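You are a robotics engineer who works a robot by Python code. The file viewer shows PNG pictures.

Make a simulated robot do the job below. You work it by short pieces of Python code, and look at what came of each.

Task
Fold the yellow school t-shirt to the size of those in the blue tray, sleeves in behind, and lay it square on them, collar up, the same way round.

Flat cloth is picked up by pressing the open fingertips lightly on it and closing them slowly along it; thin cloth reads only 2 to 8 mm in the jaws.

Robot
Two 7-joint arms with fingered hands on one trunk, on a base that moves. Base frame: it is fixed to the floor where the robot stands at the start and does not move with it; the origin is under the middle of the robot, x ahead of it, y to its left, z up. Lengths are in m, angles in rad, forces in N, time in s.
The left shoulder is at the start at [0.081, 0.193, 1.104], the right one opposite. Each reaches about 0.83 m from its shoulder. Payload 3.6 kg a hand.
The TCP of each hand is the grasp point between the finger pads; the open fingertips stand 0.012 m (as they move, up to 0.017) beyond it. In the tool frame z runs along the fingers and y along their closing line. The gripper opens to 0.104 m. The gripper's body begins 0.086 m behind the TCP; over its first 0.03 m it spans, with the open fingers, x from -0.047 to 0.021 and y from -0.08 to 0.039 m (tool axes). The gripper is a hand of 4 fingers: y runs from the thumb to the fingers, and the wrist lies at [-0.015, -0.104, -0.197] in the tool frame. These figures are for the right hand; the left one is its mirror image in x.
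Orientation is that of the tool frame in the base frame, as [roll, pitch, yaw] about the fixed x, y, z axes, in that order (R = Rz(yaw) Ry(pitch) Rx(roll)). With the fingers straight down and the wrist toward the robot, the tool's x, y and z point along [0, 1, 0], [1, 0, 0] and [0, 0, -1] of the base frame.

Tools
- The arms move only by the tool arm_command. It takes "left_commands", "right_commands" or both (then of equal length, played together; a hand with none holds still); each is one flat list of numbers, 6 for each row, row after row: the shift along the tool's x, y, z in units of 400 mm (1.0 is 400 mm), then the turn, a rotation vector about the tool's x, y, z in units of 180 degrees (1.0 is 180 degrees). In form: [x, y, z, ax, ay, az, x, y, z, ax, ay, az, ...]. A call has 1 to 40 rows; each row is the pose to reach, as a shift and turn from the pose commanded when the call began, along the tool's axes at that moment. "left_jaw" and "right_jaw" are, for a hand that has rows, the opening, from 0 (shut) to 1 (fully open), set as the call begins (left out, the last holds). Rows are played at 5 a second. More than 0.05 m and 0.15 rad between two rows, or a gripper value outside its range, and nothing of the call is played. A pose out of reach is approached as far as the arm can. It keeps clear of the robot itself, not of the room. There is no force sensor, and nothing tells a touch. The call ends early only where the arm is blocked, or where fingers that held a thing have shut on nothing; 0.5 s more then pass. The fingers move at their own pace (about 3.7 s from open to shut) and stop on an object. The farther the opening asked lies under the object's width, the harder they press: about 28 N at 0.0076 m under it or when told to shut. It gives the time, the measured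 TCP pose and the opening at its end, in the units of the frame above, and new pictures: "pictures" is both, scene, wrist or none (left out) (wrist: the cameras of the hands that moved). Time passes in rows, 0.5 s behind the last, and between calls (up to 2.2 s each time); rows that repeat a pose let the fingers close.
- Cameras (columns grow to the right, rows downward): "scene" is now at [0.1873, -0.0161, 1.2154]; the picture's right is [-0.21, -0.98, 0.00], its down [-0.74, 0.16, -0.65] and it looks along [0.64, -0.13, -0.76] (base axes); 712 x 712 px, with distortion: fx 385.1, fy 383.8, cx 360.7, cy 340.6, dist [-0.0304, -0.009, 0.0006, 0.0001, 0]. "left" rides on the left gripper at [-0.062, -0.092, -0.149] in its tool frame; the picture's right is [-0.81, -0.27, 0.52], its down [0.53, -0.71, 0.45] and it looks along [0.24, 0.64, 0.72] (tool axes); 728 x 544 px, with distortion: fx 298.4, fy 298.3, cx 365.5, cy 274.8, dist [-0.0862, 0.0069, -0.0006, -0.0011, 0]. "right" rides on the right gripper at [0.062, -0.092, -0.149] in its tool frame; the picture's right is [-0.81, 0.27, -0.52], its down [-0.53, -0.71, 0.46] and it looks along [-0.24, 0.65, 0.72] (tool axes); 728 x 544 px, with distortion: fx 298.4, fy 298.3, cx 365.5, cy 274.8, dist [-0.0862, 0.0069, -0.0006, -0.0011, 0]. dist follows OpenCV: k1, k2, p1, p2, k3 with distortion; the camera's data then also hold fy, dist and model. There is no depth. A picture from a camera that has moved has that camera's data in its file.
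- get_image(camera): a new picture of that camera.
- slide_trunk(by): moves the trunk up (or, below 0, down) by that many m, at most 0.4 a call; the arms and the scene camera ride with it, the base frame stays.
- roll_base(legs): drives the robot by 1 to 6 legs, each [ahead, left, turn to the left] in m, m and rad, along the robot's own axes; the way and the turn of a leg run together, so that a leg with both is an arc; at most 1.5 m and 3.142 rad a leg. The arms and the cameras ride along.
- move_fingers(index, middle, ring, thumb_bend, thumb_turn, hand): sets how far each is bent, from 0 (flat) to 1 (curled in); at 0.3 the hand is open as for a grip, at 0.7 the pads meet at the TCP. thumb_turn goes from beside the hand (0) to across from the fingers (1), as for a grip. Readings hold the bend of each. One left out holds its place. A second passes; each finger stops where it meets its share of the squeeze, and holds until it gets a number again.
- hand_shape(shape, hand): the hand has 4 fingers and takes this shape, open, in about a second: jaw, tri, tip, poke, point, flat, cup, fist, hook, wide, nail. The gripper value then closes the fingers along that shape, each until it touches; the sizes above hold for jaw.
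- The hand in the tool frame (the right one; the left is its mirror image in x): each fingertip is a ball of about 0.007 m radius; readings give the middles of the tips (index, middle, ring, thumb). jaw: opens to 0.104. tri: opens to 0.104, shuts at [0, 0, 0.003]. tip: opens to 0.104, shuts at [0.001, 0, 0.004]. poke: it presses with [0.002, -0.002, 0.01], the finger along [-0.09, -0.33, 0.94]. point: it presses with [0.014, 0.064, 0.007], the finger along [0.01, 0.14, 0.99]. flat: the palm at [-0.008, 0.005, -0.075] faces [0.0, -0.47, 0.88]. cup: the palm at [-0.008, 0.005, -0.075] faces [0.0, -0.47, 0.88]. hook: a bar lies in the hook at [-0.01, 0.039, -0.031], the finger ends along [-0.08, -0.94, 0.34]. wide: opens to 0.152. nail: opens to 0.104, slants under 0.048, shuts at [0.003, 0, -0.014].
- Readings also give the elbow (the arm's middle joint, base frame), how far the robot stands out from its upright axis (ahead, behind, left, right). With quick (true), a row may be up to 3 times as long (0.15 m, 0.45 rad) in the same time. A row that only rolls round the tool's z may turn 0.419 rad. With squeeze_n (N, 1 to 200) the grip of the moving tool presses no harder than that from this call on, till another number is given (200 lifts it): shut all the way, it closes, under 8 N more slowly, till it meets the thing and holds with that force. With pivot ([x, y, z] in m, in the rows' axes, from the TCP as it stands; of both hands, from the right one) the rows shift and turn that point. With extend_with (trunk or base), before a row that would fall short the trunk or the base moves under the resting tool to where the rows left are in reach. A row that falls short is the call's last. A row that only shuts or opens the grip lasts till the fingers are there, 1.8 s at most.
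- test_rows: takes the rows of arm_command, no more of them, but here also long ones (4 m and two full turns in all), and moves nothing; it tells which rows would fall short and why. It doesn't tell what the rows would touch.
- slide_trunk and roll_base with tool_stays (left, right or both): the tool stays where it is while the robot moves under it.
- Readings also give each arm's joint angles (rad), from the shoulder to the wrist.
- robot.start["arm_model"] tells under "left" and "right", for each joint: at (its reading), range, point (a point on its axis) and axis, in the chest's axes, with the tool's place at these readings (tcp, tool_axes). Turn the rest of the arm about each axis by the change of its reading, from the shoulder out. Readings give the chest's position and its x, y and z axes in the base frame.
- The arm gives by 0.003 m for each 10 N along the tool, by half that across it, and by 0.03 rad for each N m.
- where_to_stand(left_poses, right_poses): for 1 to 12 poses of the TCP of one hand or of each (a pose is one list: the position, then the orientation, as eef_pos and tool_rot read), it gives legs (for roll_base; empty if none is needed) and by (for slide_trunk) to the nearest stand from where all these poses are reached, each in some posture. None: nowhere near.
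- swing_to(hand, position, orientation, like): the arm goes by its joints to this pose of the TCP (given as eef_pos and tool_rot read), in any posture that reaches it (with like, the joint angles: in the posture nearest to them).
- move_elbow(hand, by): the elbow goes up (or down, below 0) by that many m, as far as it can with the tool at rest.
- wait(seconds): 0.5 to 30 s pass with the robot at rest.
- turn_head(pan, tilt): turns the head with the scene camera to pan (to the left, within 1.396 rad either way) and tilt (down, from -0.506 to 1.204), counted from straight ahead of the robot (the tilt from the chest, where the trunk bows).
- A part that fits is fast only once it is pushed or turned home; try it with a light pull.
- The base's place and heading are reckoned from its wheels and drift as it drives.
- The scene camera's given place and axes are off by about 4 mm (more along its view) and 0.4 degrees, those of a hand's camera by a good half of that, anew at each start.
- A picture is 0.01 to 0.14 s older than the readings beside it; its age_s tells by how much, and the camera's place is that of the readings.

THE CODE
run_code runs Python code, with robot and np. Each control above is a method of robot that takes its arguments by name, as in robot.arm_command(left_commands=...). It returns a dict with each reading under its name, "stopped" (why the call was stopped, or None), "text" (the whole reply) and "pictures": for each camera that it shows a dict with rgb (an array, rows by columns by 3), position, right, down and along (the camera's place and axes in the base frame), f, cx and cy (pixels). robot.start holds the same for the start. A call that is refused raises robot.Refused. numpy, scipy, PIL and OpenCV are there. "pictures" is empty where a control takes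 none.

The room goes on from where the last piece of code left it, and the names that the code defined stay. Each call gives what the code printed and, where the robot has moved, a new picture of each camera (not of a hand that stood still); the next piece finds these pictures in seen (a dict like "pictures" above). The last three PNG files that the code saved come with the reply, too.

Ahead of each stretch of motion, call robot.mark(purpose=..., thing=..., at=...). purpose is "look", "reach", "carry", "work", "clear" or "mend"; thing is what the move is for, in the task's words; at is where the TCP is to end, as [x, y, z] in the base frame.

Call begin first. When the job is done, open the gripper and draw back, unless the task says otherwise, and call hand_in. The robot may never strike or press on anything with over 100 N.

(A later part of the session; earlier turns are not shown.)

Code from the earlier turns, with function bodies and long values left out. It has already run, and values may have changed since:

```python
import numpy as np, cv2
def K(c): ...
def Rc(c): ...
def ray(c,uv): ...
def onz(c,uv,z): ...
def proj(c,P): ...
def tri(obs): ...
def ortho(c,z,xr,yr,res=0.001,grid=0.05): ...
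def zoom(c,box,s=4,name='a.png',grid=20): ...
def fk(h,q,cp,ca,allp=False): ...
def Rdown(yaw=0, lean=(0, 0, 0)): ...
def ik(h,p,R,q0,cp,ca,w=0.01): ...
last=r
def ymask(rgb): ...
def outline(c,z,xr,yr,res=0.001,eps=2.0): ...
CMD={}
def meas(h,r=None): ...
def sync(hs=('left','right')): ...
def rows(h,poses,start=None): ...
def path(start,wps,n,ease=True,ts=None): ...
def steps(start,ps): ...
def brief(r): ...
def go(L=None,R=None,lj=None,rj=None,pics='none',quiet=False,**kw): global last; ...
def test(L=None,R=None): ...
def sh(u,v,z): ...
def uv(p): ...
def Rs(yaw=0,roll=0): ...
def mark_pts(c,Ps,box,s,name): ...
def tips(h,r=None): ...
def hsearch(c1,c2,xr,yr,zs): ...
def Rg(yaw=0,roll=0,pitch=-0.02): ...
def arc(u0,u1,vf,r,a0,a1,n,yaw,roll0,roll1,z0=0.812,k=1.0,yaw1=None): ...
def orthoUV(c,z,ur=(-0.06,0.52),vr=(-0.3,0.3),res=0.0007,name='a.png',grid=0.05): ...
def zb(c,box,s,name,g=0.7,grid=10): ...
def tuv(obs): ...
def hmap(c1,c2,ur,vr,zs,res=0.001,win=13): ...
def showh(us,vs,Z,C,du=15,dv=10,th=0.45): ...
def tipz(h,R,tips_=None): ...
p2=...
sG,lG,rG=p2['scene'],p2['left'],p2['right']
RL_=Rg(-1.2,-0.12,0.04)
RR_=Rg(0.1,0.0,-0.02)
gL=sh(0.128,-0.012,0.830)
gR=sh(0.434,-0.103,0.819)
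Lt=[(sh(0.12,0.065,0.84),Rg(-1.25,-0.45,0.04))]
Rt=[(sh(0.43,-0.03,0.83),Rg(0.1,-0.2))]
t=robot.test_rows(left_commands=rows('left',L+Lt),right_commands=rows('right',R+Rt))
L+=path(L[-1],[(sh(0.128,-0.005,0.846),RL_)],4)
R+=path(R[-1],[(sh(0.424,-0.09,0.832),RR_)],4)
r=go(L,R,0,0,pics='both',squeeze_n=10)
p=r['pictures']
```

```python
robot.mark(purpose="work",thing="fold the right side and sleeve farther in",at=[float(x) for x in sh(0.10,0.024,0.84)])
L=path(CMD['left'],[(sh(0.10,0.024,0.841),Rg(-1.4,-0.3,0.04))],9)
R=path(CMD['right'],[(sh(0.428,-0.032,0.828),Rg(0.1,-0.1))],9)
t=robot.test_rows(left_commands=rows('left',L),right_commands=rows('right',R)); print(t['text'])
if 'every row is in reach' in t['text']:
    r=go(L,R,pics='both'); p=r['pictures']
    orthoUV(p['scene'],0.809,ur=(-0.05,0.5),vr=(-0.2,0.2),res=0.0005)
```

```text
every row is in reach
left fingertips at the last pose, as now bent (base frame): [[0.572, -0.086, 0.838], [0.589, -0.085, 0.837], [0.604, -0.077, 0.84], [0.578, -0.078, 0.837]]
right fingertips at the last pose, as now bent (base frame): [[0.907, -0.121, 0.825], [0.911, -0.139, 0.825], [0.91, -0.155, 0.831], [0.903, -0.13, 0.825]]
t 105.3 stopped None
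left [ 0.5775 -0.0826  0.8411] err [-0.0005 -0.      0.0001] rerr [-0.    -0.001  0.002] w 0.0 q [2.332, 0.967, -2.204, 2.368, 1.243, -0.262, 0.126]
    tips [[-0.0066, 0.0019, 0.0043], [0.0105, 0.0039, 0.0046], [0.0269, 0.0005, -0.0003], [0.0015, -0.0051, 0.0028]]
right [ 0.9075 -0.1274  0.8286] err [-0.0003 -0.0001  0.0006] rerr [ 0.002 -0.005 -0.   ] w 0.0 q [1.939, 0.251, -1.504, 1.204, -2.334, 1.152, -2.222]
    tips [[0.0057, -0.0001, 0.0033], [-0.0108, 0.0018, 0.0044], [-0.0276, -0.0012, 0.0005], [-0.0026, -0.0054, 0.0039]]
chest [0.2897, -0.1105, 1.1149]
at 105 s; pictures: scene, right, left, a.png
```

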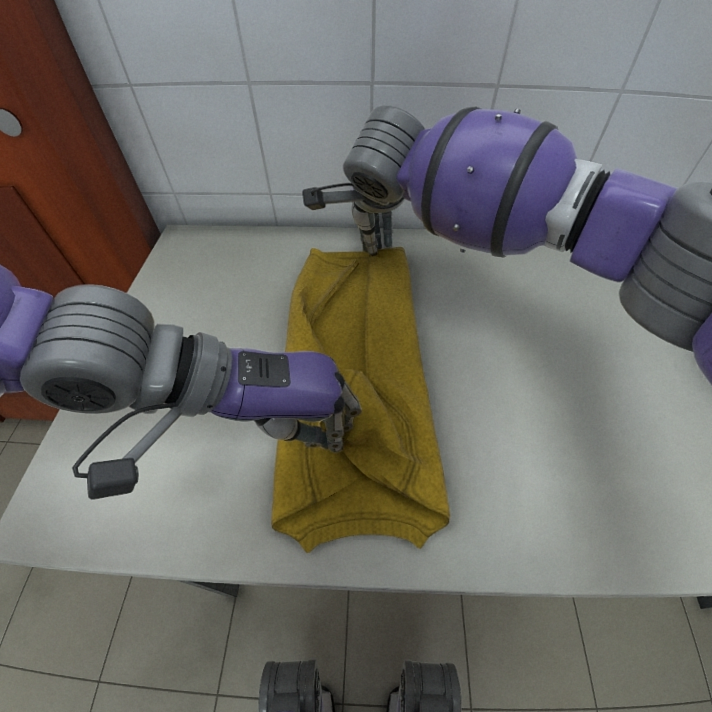

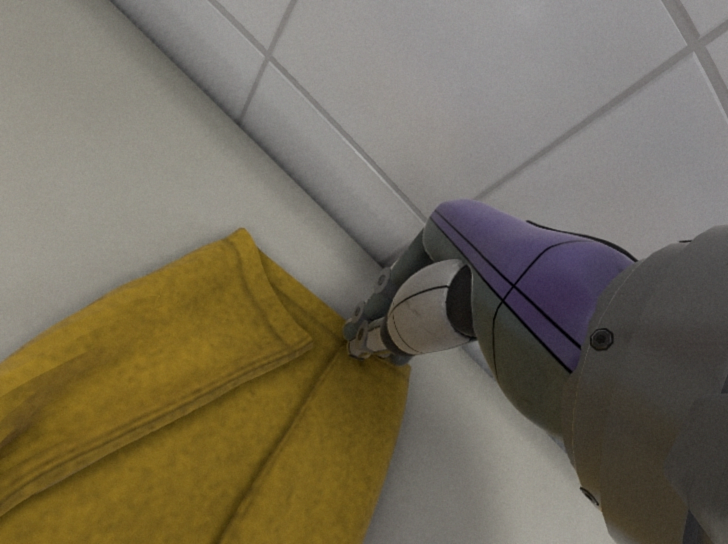

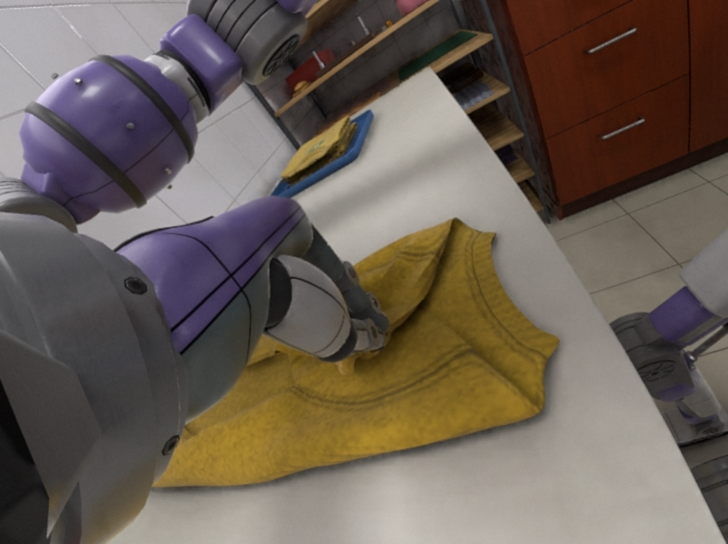

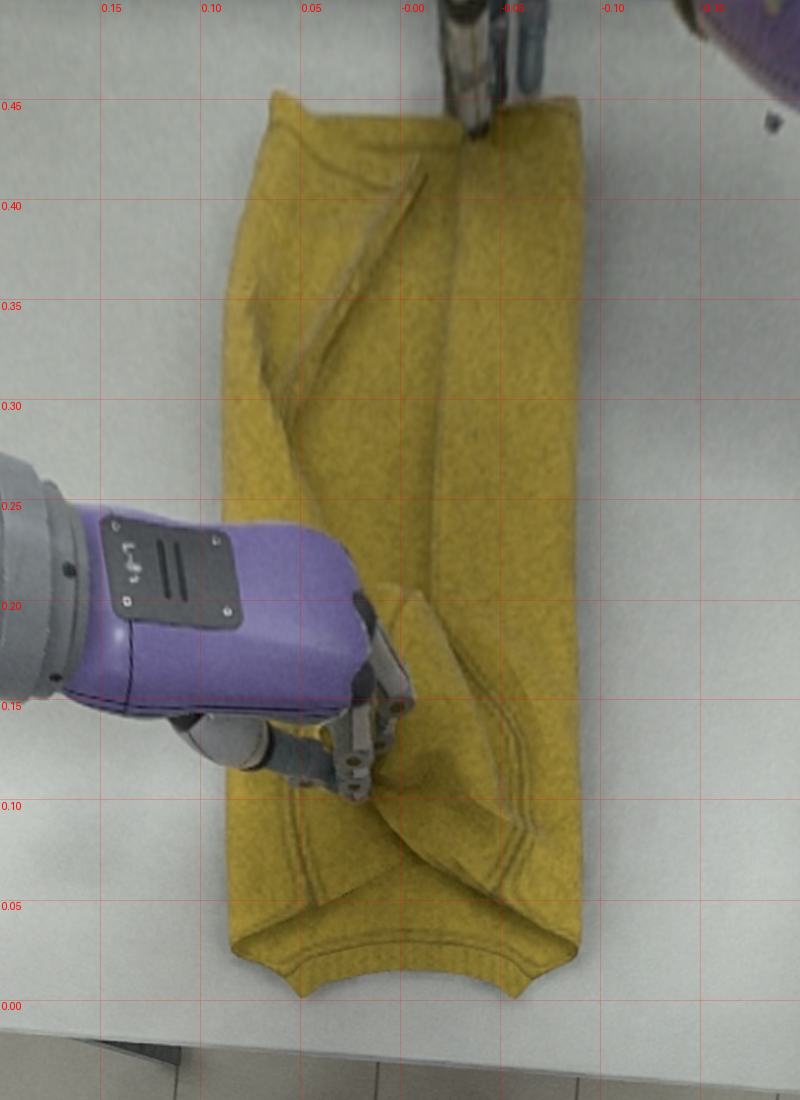

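```python
cp0=np.array(last['chest position']); ca0=last['chest axes']
def chain(h,poses,dx=0,q=None):
    q=np.array(last[h+'_joint angles']) if q is None else q
    for (p_,R_),d in poses:
        q,e1,e2=ik(h,np.array(p_),R_,q,cp0+[d,0,0],ca0); print(h,np.r_[uv(p_),p_[2]].round(3),d,'err %.3f %.2f'%(e1,e2),q.round(2))
chain('right',[((sh(0.425,-0.066,0.86),Rg(0.5,0.05)),0),((sh(0.425,-0.066,0.812),Rg(0.5,0.05,0.05)),0),((sh(0.34,-0.066,0.94),Rg(0.5,0.05,-0.25)),0),((sh(0.13,-0.066,0.91),Rg(0.5,0.05,-0.45)),-0.13),((sh(0.06,-0.066,0.85),Rg(0.5,0.05,-0.6)),-0.13)])
chain('left',[((sh(0.425,0.042,0.86),Rg(-0.7,-0.05)),0),((sh(0.425,0.042,0.812),Rg(-0.7,-0.05,0.05)),0),((sh(0.34,0.042,0.94),Rg(-0.7,-0.05,-0.25)),0),((sh(0.13,0.042,0.91),Rg(-0.7,-0.05,-0.45)),-0.13),((sh(0.06,0.042,0.85),Rg(-0.7,-0.05,-0.6)),-0.13)])
L=[(sh(0.10,0.045,0.88),Rg(-1.3,-0.3,0.04)),(sh(0.3,0.06,0.89),Rg(-0.9,-0.15)),(sh(0.422,0.042,0.85),Rg(-0.7,-0.05)),(sh(0.422,0.042,0.812),Rg(-0.7,-0.05)),(sh(0.34,0.042,0.94),Rg(-0.7,-0.05,-0.25)),(sh(0.19,0.042,0.85),Rg(-0.7,-0.05,-0.6))]
R=[(sh(0.43,-0.035,0.85),Rg(0.15,-0.05)),(sh(0.425,-0.066,0.86),Rg(0.5,0.05)),(sh(0.425,-0.066,0.85),Rg(0.5,0.05)),(sh(0.425,-0.066,0.812),Rg(0.5,0.05)),(sh(0.34,-0.066,0.94),Rg(0.5,0.05,-0.25)),(sh(0.19,-0.066,0.85),Rg(0.5,0.05,-0.6))]
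test(L,R)
```

```text
right [ 0.425 -0.066  0.86 ] 0 err 0.000 0.00 [ 1.9   0.45 -1.33  1.25 -1.95  0.95 -2.87]
right [ 0.425 -0.066  0.812] 0 err 0.000 0.00 [ 1.85  0.39 -1.36  1.12 -1.93  0.93 -2.94]
right [ 0.34  -0.066  0.94 ] 0 err 0.000 0.00 [ 1.82  0.75 -1.18  1.9  -2.22  1.01 -2.48]
right [ 0.13  -0.066  0.91 ] -0.13 err 0.000 0.00 [ 1.49  0.95 -1.1   2.31 -2.68  0.92 -2.2 ]
right [ 0.06  -0.066  0.85 ] -0.13 err 0.000 0.00 [ 0.45  0.54 -0.34  2.46 -2.83  0.83 -2.89]
left [0.425 0.042 0.86 ] 0 err 0.000 0.00 [ 2.23  0.47 -1.92  1.23  1.74 -0.61  0.08]
left [0.425 0.042 0.812] 0 err 0.000 0.00 [ 2.14  0.4  -1.93  1.11  1.77 -0.63  0.01]
left [0.34  0.042 0.94 ] 0 err 0.000 0.00 [ 2.22  0.83 -1.69  1.88  1.13 -0.66  0.65]
left [0.13  0.042 0.91 ] -0.13 err 0.000 0.00 [ 1.84  1.02 -1.49  2.27  0.46 -0.69  1.07]
left [0.06  0.042 0.85 ] -0.13 err 0.000 0.00 [ 1.36  1.09 -1.41  2.43 -0.27 -0.68  1.38]
every row is in reach
left fingertips at the last pose, as now bent (base frame): [[0.666, -0.068, 0.848], [0.679, -0.056, 0.848], [0.684, -0.04, 0.849], [0.666, -0.059, 0.844]]
right fingertips at the last pose, as now bent (base frame): [[0.669, -0.163, 0.848], [0.68, -0.176, 0.847], [0.684, -0.194, 0.848], [0.67, -0.172, 0.843]]
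at 105 s; pictures: scene
```

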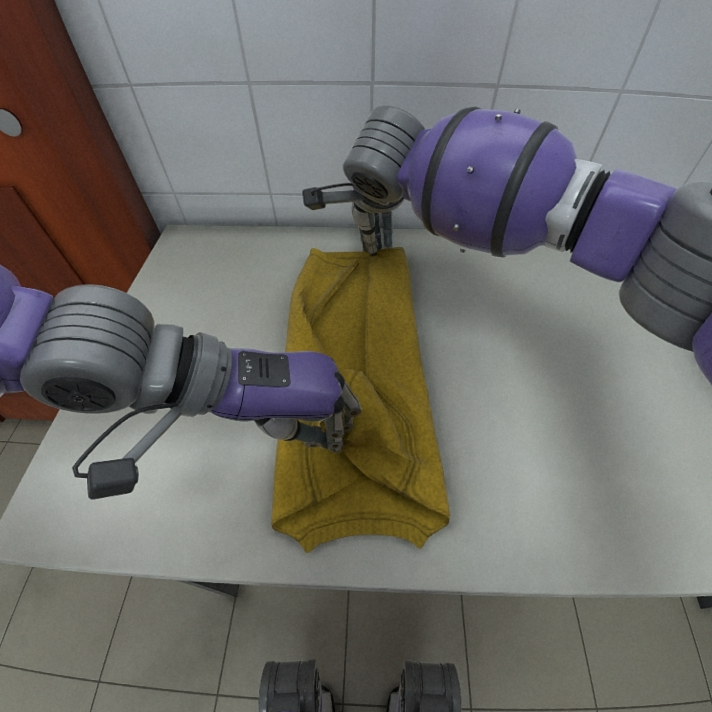

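```python
robot.mark(purpose="reach",thing="the hem's two corners",at=[float(x) for x in sh(0.422,0.042,0.855)])
YL,YR=-0.72,0.43
L=path(CMD['left'],[(sh(0.10,0.036,0.843),Rg(-1.4,-0.3,0.04))],5,ease=False)
L+=path(L[-1],[(sh(0.105,0.045,0.875),Rg(-1.35,-0.3,0.04)),(sh(0.28,0.06,0.895),Rg(-1.0,-0.18)),(sh(0.422,0.042,0.855),Rg(YL,-0.07,0.03))],15)
R=path(CMD['right'],[(sh(0.43,-0.032,0.83),Rg(0.1,-0.1))],5,ease=False)
R+=path(R[-1],[(sh(0.43,-0.036,0.858),Rg(0.15,-0.05)),(sh(0.424,-0.066,0.855),Rg(YR,0.04,0.03))],15)
print(steps(CMD['left'],L),steps(CMD['right'],R))
t=robot.test_rows(left_commands=rows('left',L),right_commands=rows('right',R)); print(t['text'])
if 'every row is in reach' in t['text']:
    r=go(L,R,0.4,0.4,pics='both'); p=r['pictures']
    orthoUV(p['scene'],0.809,ur=(-0.05,0.5),vr=(-0.2,0.2),res=0.0005)
    for h,nm,box in(('left','b.png',(300,250,480,430)),('right','c.png',(250,250,430,430))):
        tt=tips(h); mark_pts(p[h],np.c_[tt[:,:2],np.full(4,0.806)],box,5,nm)
```

```text
(np.float64(0.039), 0.064) (np.float64(0.008), 0.034)
every row is in reach
left fingertips at the last pose, as now bent (base frame): [[0.896, -0.059, 0.851], [0.909, -0.048, 0.849], [0.916, -0.033, 0.854], [0.895, -0.05, 0.852]]
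right fingertips at the last pose, as now bent (base frame): [[0.902, -0.156, 0.853], [0.911, -0.17, 0.85], [0.916, -0.187, 0.854], [0.9, -0.165, 0.851]]
t 109.8 stopped None
left [ 0.8982 -0.0539  0.8552] err [-0.001  -0.0004  0.0002] rerr [ 0.001  0.003 -0.003] w 0.0407 q [2.255, 0.443, -1.981, 1.194, 1.88, -0.62, -0.017]
    tips [[-0.006, 0.0277, 0.0036], [0.0108, 0.0272, 0.0042], [0.0277, 0.0281, -0.0001], [0.0004, -0.0276, 0.0027]]
right [ 0.9051 -0.1613  0.8554] err [0.0002 0.0001 0.0004] rerr [-0.001 -0.    -0.   ] w 0.0422 q [1.939, 0.422, -1.386, 1.216, -1.957, 0.993, -2.773]
    tips [[0.0064, 0.0279, 0.0042], [-0.0112, 0.0277, 0.0043], [-0.0269, 0.0281, 0.0002], [0.0001, -0.0292, 0.0037]]
chest [0.2899, -0.1104, 1.114]
at 110 s; pictures: scene, right, left, a.png, b.png, c.png
```

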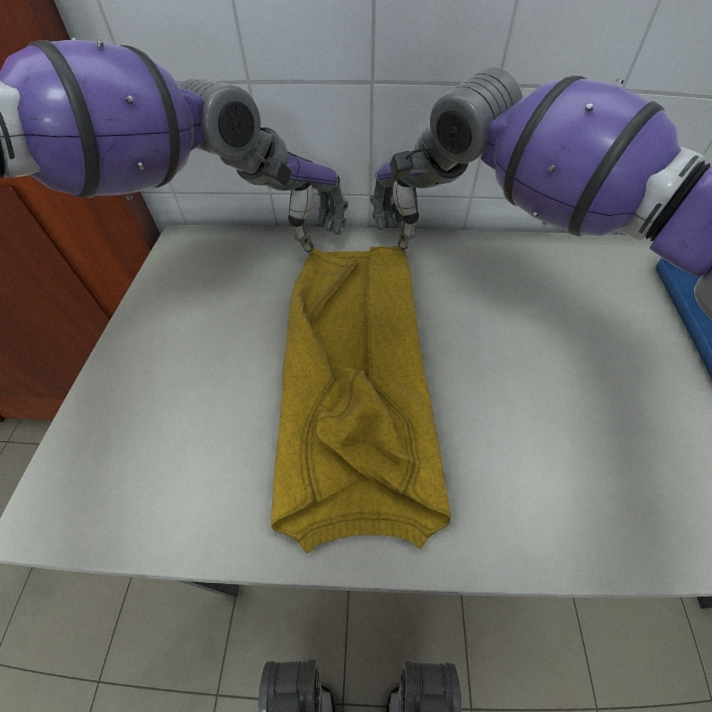

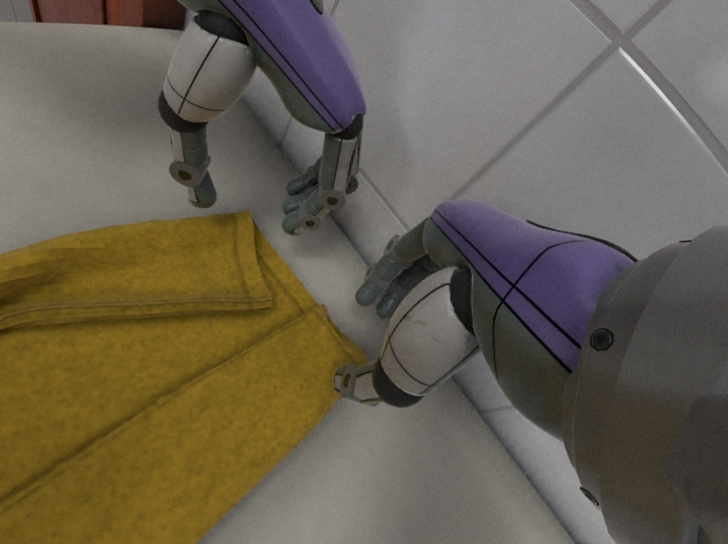

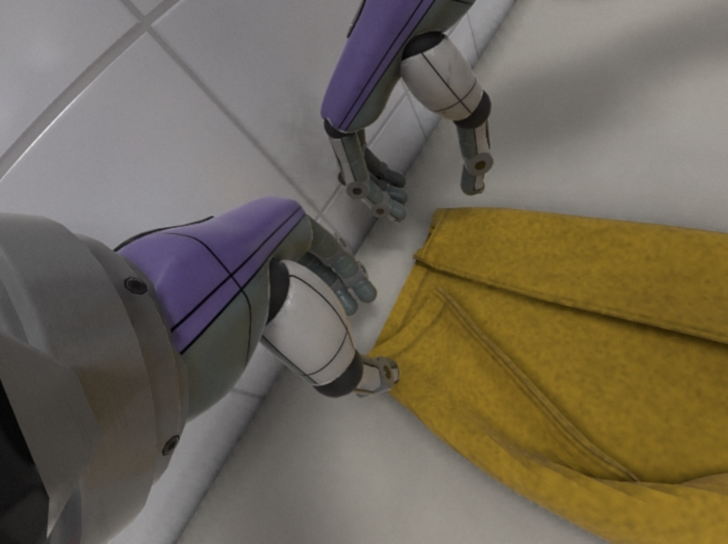

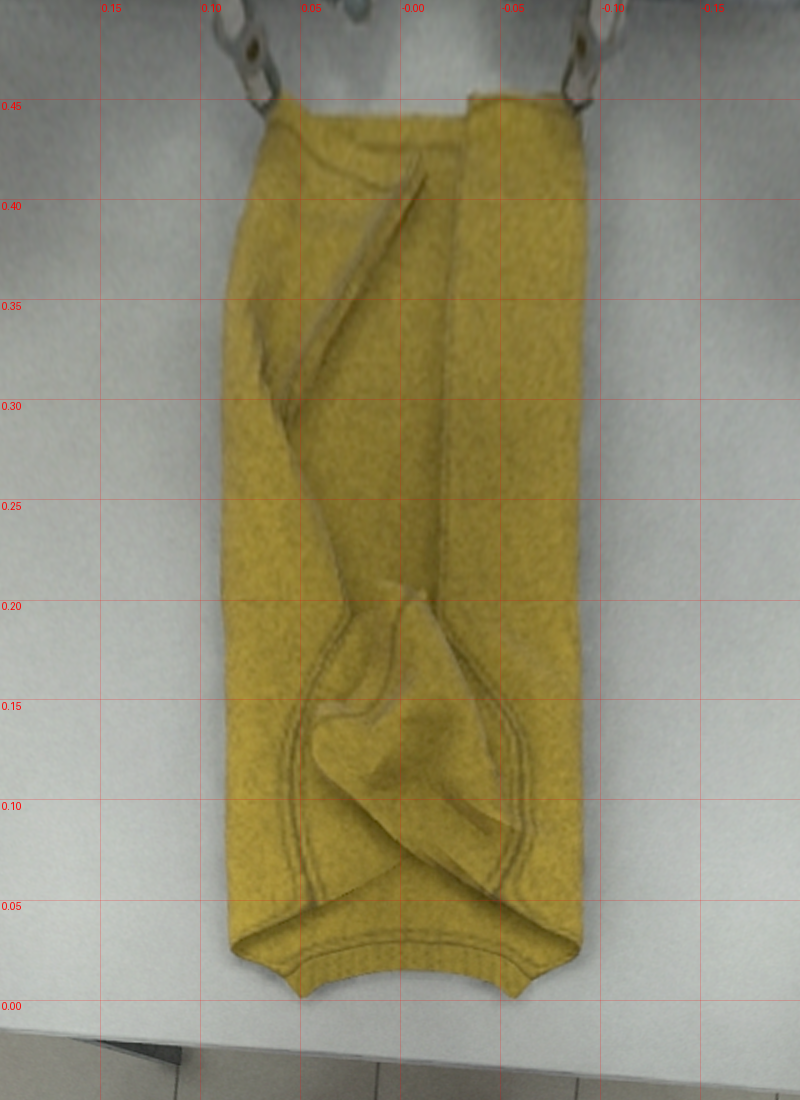

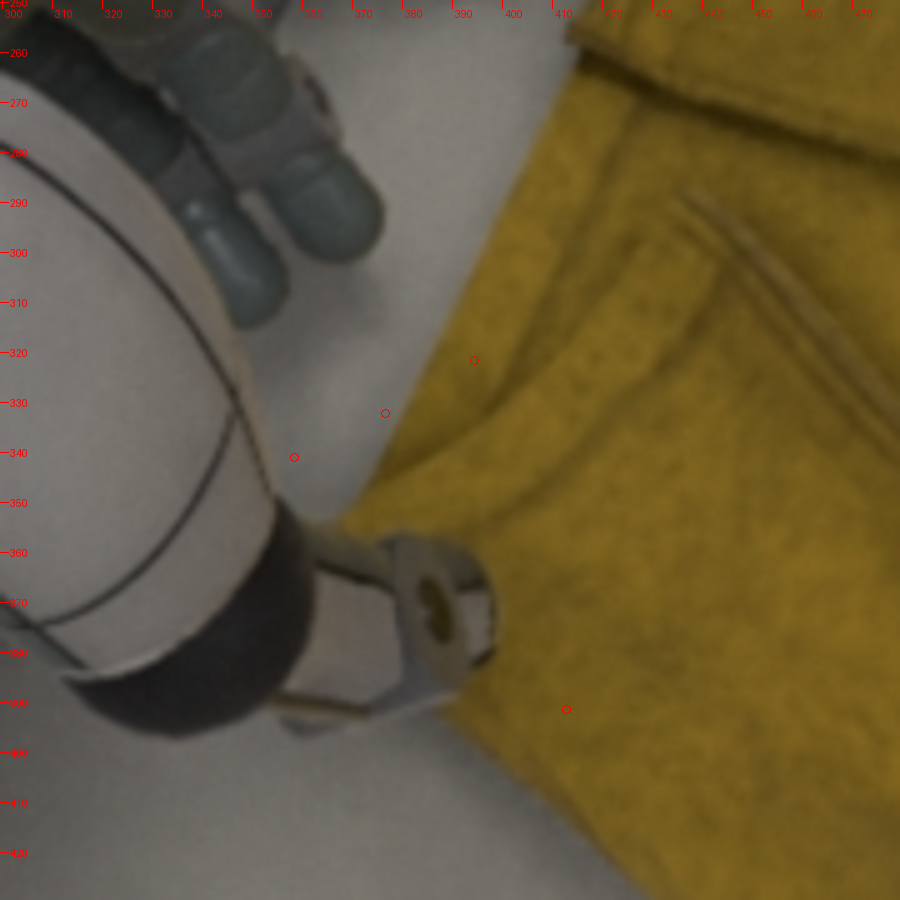

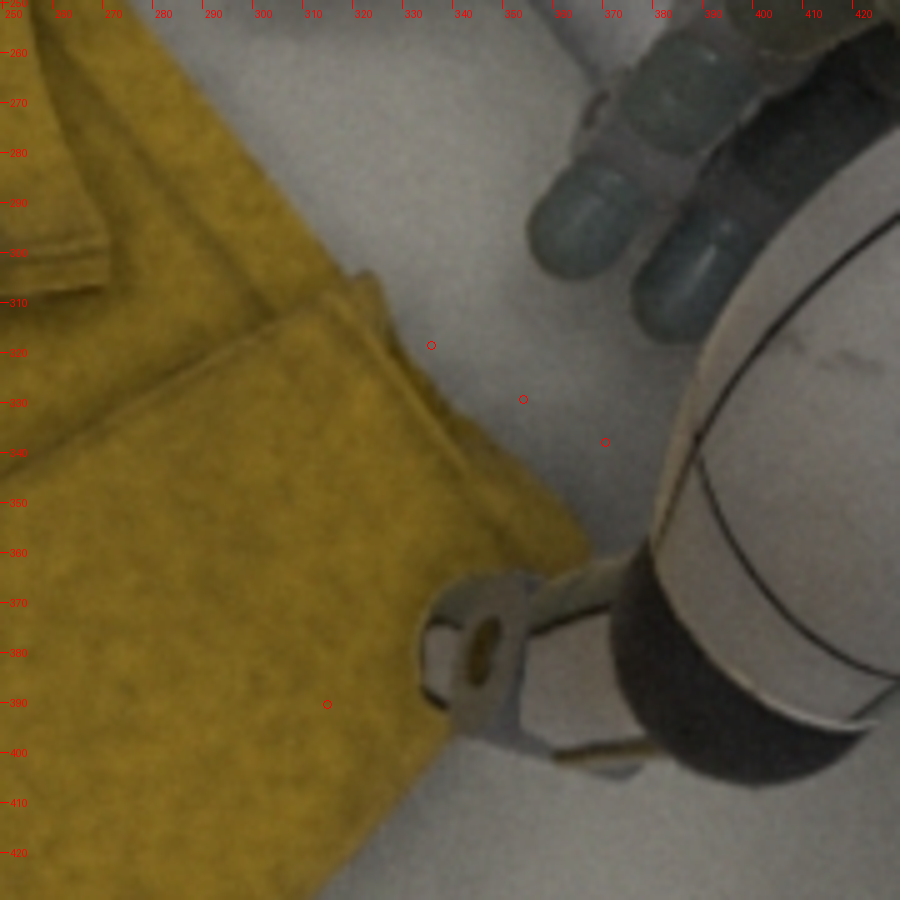

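```python
RL_=Rg(YL,-0.04,0.03); RR_=Rg(YR,0.02,0.04); print(tipz('left',RL_),tipz('right',RR_))
gL=sh(0.420,0.044,0.812); gR=sh(0.418,-0.067,0.8115)
robot.mark(purpose="reach",thing="the hem's two corners",at=[float(x) for x in gL])
r=go(path(CMD['left'],[(gL,RL_)],6),path(CMD['right'],[(gR,RR_)],6))
```

```text
[[ 0.0168 -0.0229 -0.0035]
 [ 0.0275 -0.0099 -0.0046]
 [ 0.0394  0.0023 -0.0008]
 [-0.0205  0.0185 -0.0026]] [[ 0.0225  0.0175 -0.005 ]
 [ 0.0297  0.0014 -0.0054]
 [ 0.0367 -0.0127 -0.0016]
 [-0.0267 -0.0121 -0.0028]]
t 111.4 stopped None
left [ 0.8964 -0.0521  0.814 ] err [-0.0008 -0.0005  0.002 ] rerr [-0.002  0.002 -0.005] w 0.0414 q [2.183, 0.421, -1.998, 1.162, 1.82, -0.574, -0.005]
    tips [[-0.006, 0.0277, 0.0036], [0.0108, 0.0272, 0.0042], [0.0277, 0.0281, -0.0001], [0.0002, -0.0296, 0.0024]]
right [ 0.8992 -0.1627  0.8132] err [ 0.0002 -0.0001  0.0017] rerr [-0.002 -0.001 -0.002] w 0.0422 q [1.881, 0.412, -1.422, 1.203, -2.009, 0.944, -2.754]
    tips [[0.0064, 0.0279, 0.0042], [-0.0112, 0.0277, 0.0043], [-0.0269, 0.0281, 0.0002], [-0.0009, -0.0282, 0.0027]]
chest [0.2894, -0.1104, 1.1141]
at 111 s; pictures: scene, right, left
```

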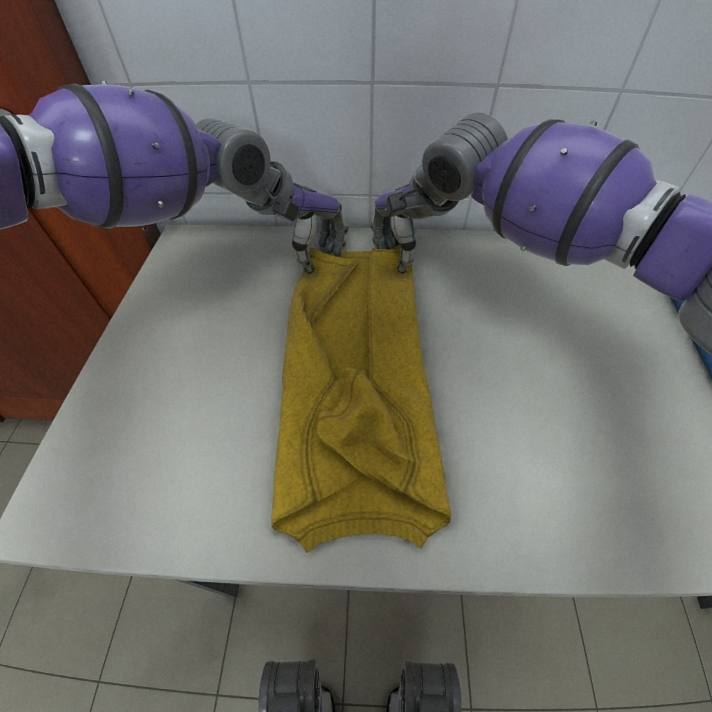

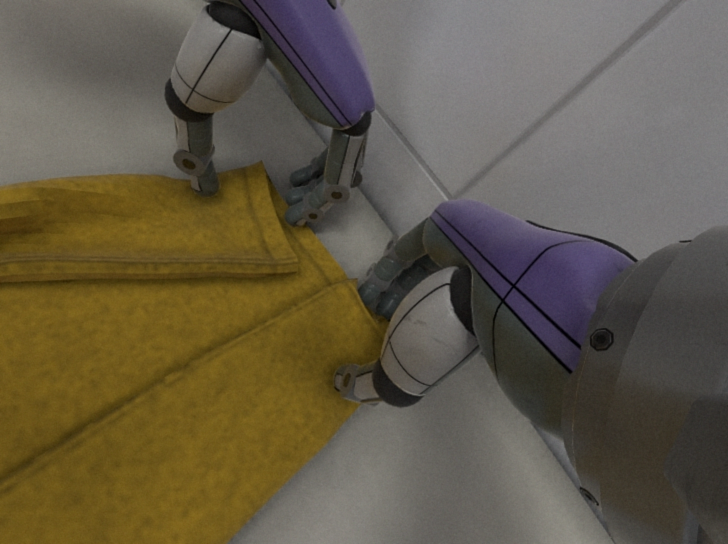

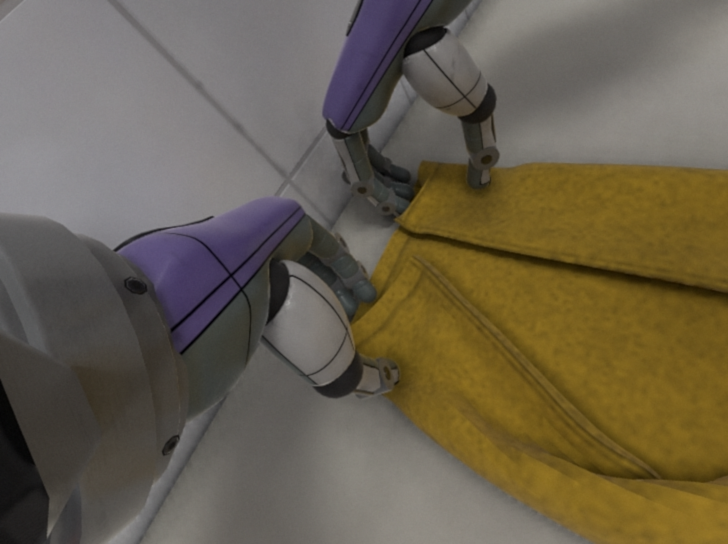

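```python
robot.mark(purpose="work",thing="fold the hem up to the collar",at=[float(x) for x in sh(0.36,0.04,0.90)])
f=lambda i:min(1,(i+1)/7)
L=[(sh(0.420-0.009*f(i),0.044-0.006*f(i),0.812),RL_) for i in range(9)]
R=[(sh(0.418-0.011*f(i),-0.067+0.004*f(i),0.8115),RR_) for i in range(9)]
L+=path(L[-1],[(sh(0.402,0.039,0.85),Rg(YL,-0.04,-0.05)),(sh(0.372,0.04,0.895),Rg(YL,-0.04,-0.2))],8)
R+=path(R[-1],[(sh(0.399,-0.063,0.85),Rg(YR,0.02,-0.05)),(sh(0.372,-0.062,0.895),Rg(YR,0.02,-0.2))],8)
t=robot.test_rows(left_commands=rows('left',L),right_commands=rows('right',R)); print(t['text'])
if 'every row is in reach' in t['text']:
    r=go(L,R,0,0,pics='both',squeeze_n=10); p=r['pictures']
    zb(p['left'],(280,120,560,440),3,'b.png',grid=0); zb(p['right'],(150,120,430,440),3,'c.png',grid=0)
```

```text
every row is in reach
left fingertips at the last pose, as now bent (base frame): [[0.867, -0.08, 0.898], [0.877, -0.066, 0.897], [0.887, -0.053, 0.9], [0.827, -0.04, 0.886]]
right fingertips at the last pose, as now bent (base frame): [[0.875, -0.141, 0.897], [0.883, -0.156, 0.897], [0.889, -0.171, 0.901], [0.829, -0.171, 0.887]]
t 115.4 stopped None
left [ 0.8482 -0.0572  0.895 ] err [-0.0011  0.      0.    ] rerr [-0.003  0.002 -0.001] w 0.0 q [2.423, 0.658, -2.103, 1.684, 1.299, -0.377, 0.625]
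    tips [[-0.0057, 0.0036, 0.0048], [0.0121, 0.0033, 0.0052], [0.0268, -0.0003, 0.0013], [0.0011, -0.0118, 0.0042]]
right [ 0.8526 -0.159   0.8959] err [-0.0002  0.0002  0.0009] rerr [ 0.002 -0.    -0.001] w 0.0 q [1.897, 0.66, -1.358, 1.735, -2.262, 0.956, -2.41]
    tips [[0.0057, 0.0063, 0.0049], [-0.0116, 0.0036, 0.0066], [-0.0281, -0.0008, 0.0007], [-0.0005, -0.0127, 0.0035]]
chest [0.2901, -0.1105, 1.1132]
at 115 s; pictures: scene, right, left, b.png, c.png
```

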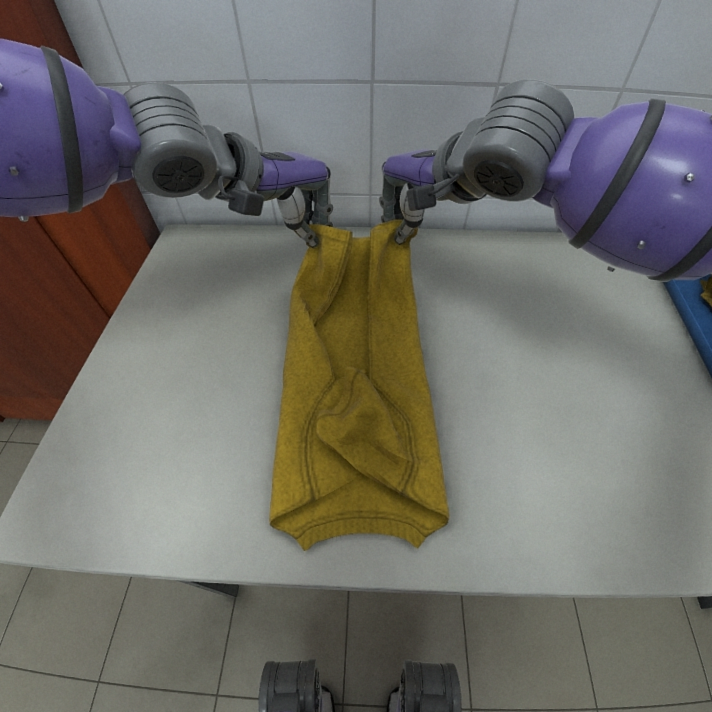

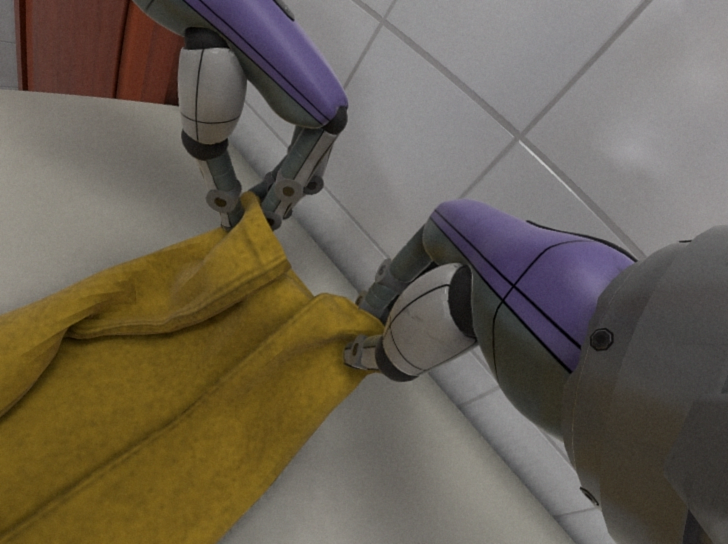

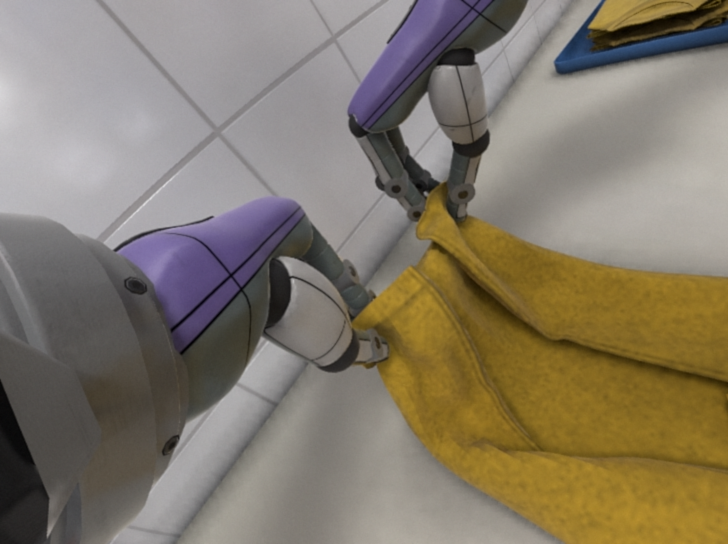

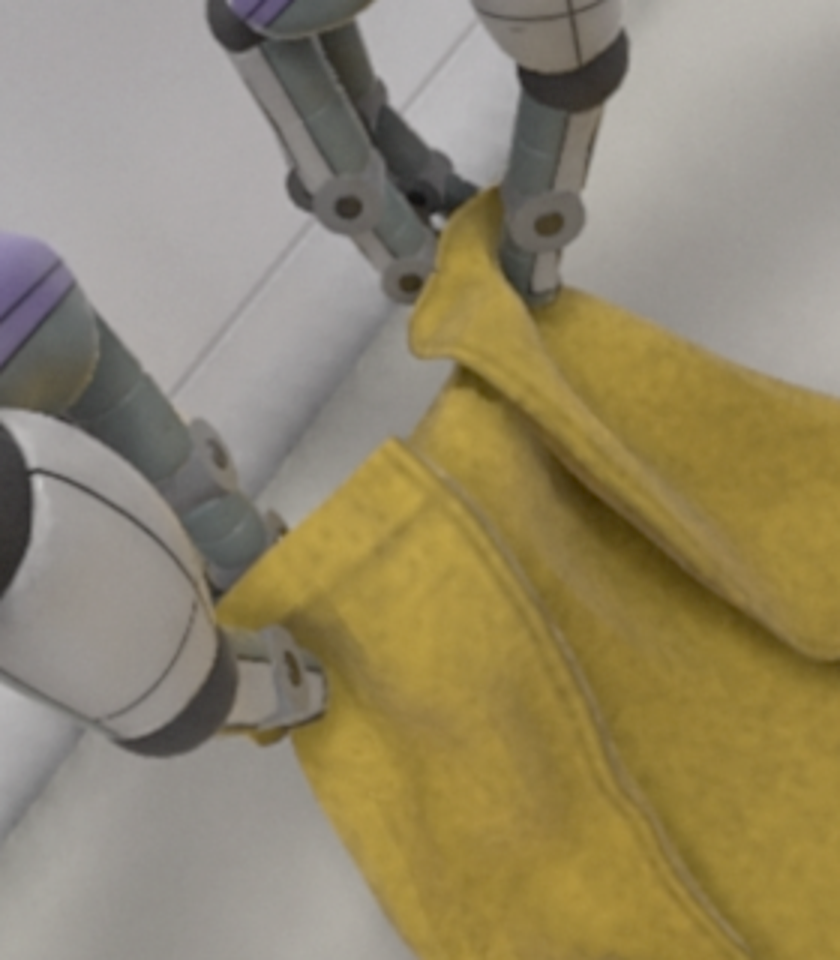

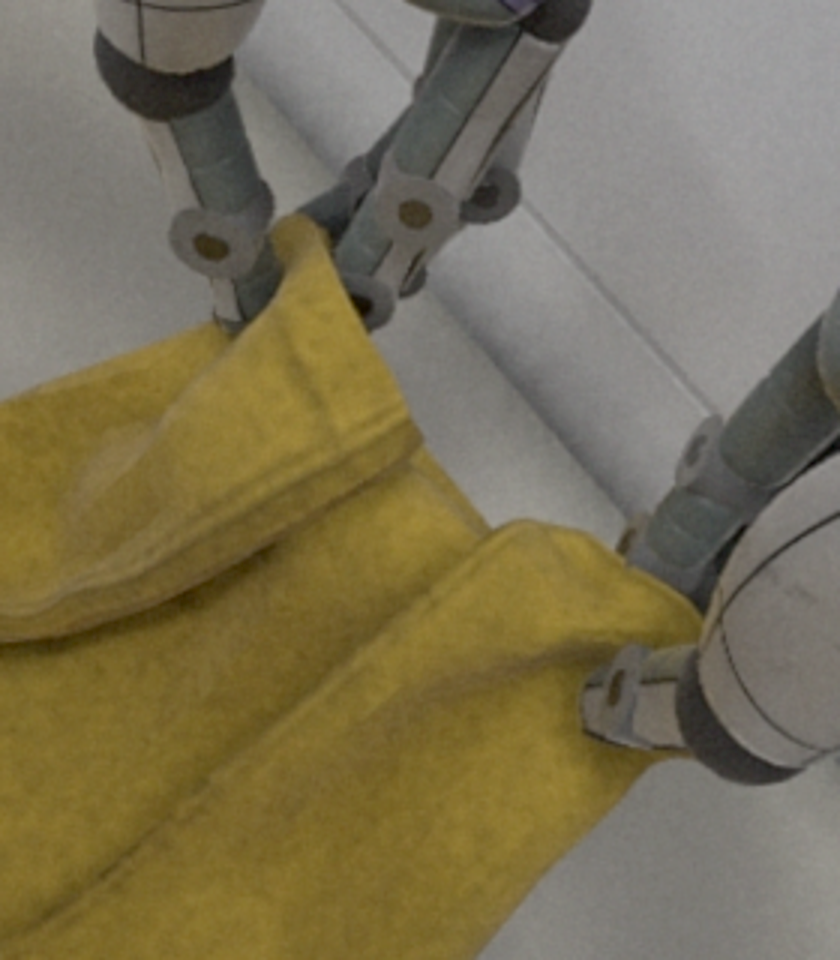

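```python
robot.mark(purpose="work",thing="fold the hem up to the collar",at=[float(x) for x in sh(0.10,0.04,0.885)])
L=path(CMD['left'],[(sh(0.30,0.042,0.945),Rg(YL,-0.04,-0.4))],7); R=path(CMD['right'],[(sh(0.30,-0.061,0.945),Rg(YR,0.02,-0.4))],7)
r=go(L,R,quiet=True)
r=robot.roll_base(legs=[[-0.13,-0.004,0.0]]); last=r; sync(); brief(r); print(r['robot x, y, heading'])
print(uv(CMD['left'][0]),uv(CMD['right'][0]))
orthoUV(r['pictures']['scene'],0.809,ur=(-0.05,0.4),vr=(-0.2,0.2),res=0.0005)
```

```text
t 118.8 stopped None
left [ 0.6476 -0.0607  0.9454] err [0. 0. 0.] rerr [0. 0. 0.] w 0.0 q [2.307, 0.948, -1.848, 2.119, 0.726, -0.538, 1.045]
    tips [[-0.0057, 0.0036, 0.0048], [0.0121, 0.0033, 0.0052], [0.0268, -0.0003, 0.0013], [0.0011, -0.0118, 0.0042]]
right [ 0.6525 -0.1636  0.9457] err [0. 0. 0.] rerr [0. 0. 0.] w 0.0 q [1.831, 0.846, -1.276, 2.175, -2.527, 1.033, -2.142]
    tips [[0.0057, 0.0063, 0.0049], [-0.0116, 0.0036, 0.0066], [-0.0281, -0.0008, 0.0007], [-0.0013, -0.012, 0.0043]]
chest [0.1614, -0.1131, 1.1133]
[0.0959, -0.114, -0.005]
[0.1703 0.0435] [ 0.1716 -0.0596]
at 119 s; pictures: scene, right, left, a.png
```

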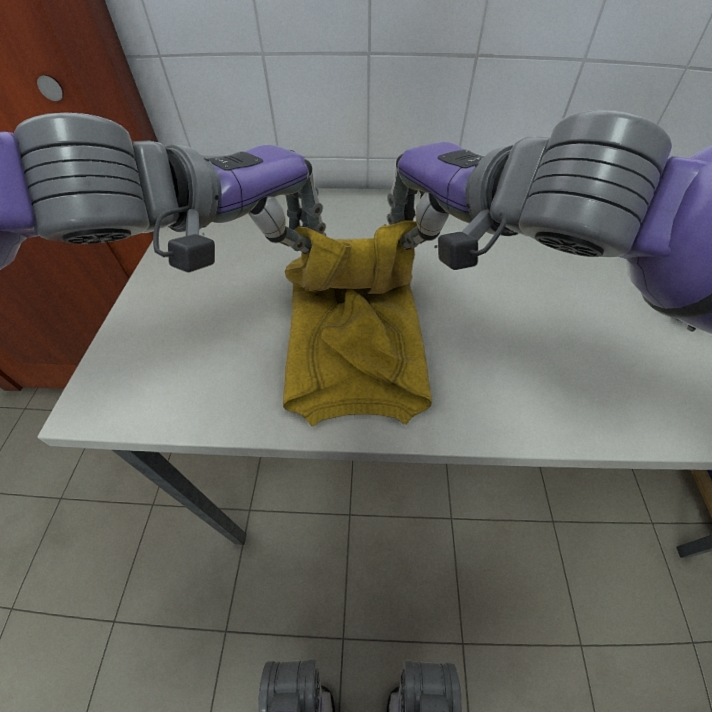

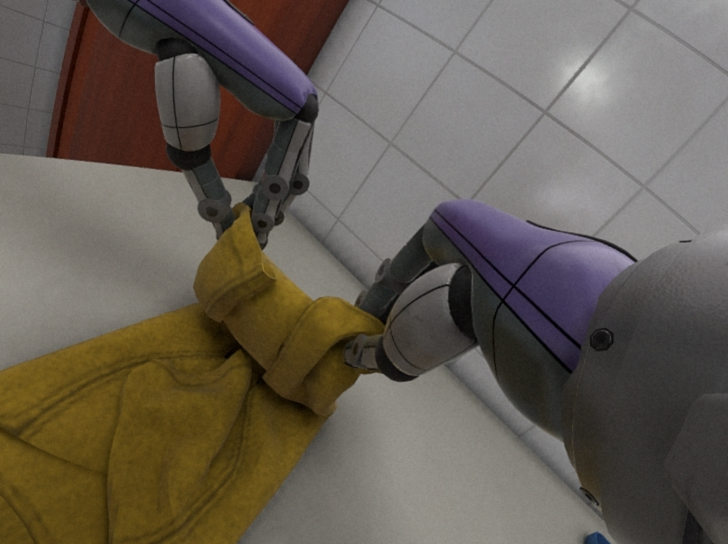

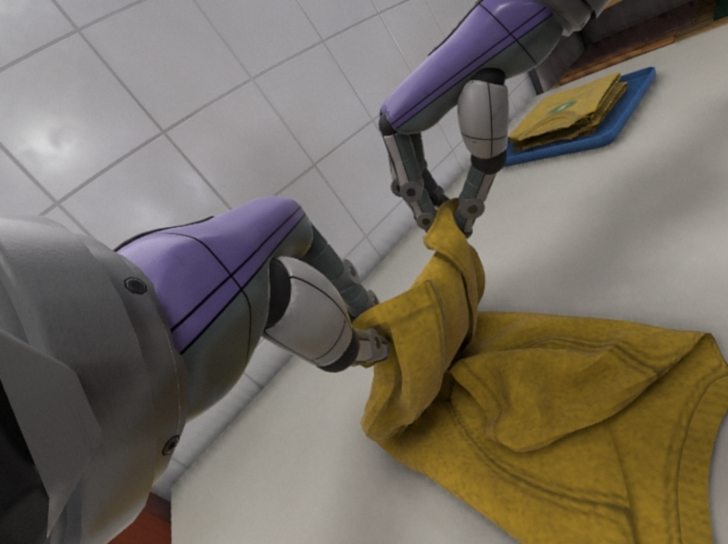

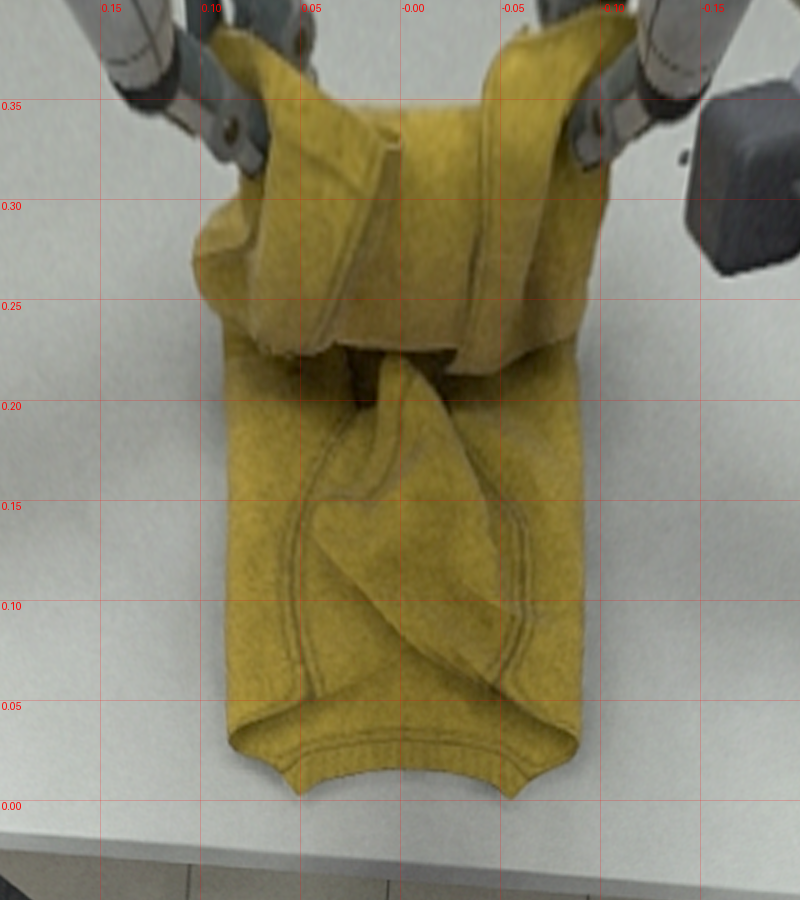

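```python
robot.mark(purpose="work",thing="fold the hem up to the collar",at=[float(x) for x in sh(0.075,0.044,0.875)])
L=path(CMD['left'],[(sh(0.115,0.044,0.915),Rg(YL,-0.04,-0.55)),(sh(0.075,0.044,0.875),Rg(YL-0.05,-0.04,-0.62))],10)
R=path(CMD['right'],[(sh(0.115,-0.06,0.915),Rg(YR,0.02,-0.55)),(sh(0.075,-0.06,0.875),Rg(YR+0.1,0.02,-0.62))],10)
t=robot.test_rows(left_commands=rows('left',L),right_commands=rows('right',R)); print(t['text'])
if 'every row is in reach' in t['text']:
    r=go(L,R,pics='both'); p=r['pictures']
    orthoUV(p['scene'],0.82,ur=(-0.05,0.4),vr=(-0.2,0.2),res=0.0005)
```

```text
every row is in reach
left fingertips at the last pose, as now bent (base frame): [[0.554, -0.072, 0.873], [0.566, -0.059, 0.872], [0.572, -0.044, 0.873], [0.549, -0.058, 0.864]]
right fingertips at the last pose, as now bent (base frame): [[0.56, -0.158, 0.874], [0.568, -0.173, 0.872], [0.572, -0.191, 0.874], [0.55, -0.172, 0.865]]
t 121.5 stopped None
left [ 0.5522 -0.0638  0.8753] err [-0.0002 -0.0004  0.0003] rerr [ 0.005 -0.     0.001] w 0.0 q [1.667, 1.145, -1.621, 2.41, -0.234, -0.572, 1.47]
    tips [[-0.0062, 0.0054, 0.0047], [0.0119, 0.0034, 0.0058], [0.0268, -0.0003, 0.0013], [0.0011, -0.0118, 0.0042]]
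right [ 0.5555 -0.1677  0.8753] err [-0.0004 -0.0003  0.0003] rerr [ 0.001 -0.     0.001] w 0.0 q [0.642, 0.656, -0.463, 2.468, -2.859, 0.876, -2.721]
    tips [[0.0057, 0.0063, 0.0049], [-0.0106, 0.0054, 0.0064], [-0.0281, -0.0008, 0.0007], [-0.0004, -0.0116, 0.0027]]
chest [0.1615, -0.1132, 1.1136]
at 121 s; pictures: scene, right, left, a.png
```

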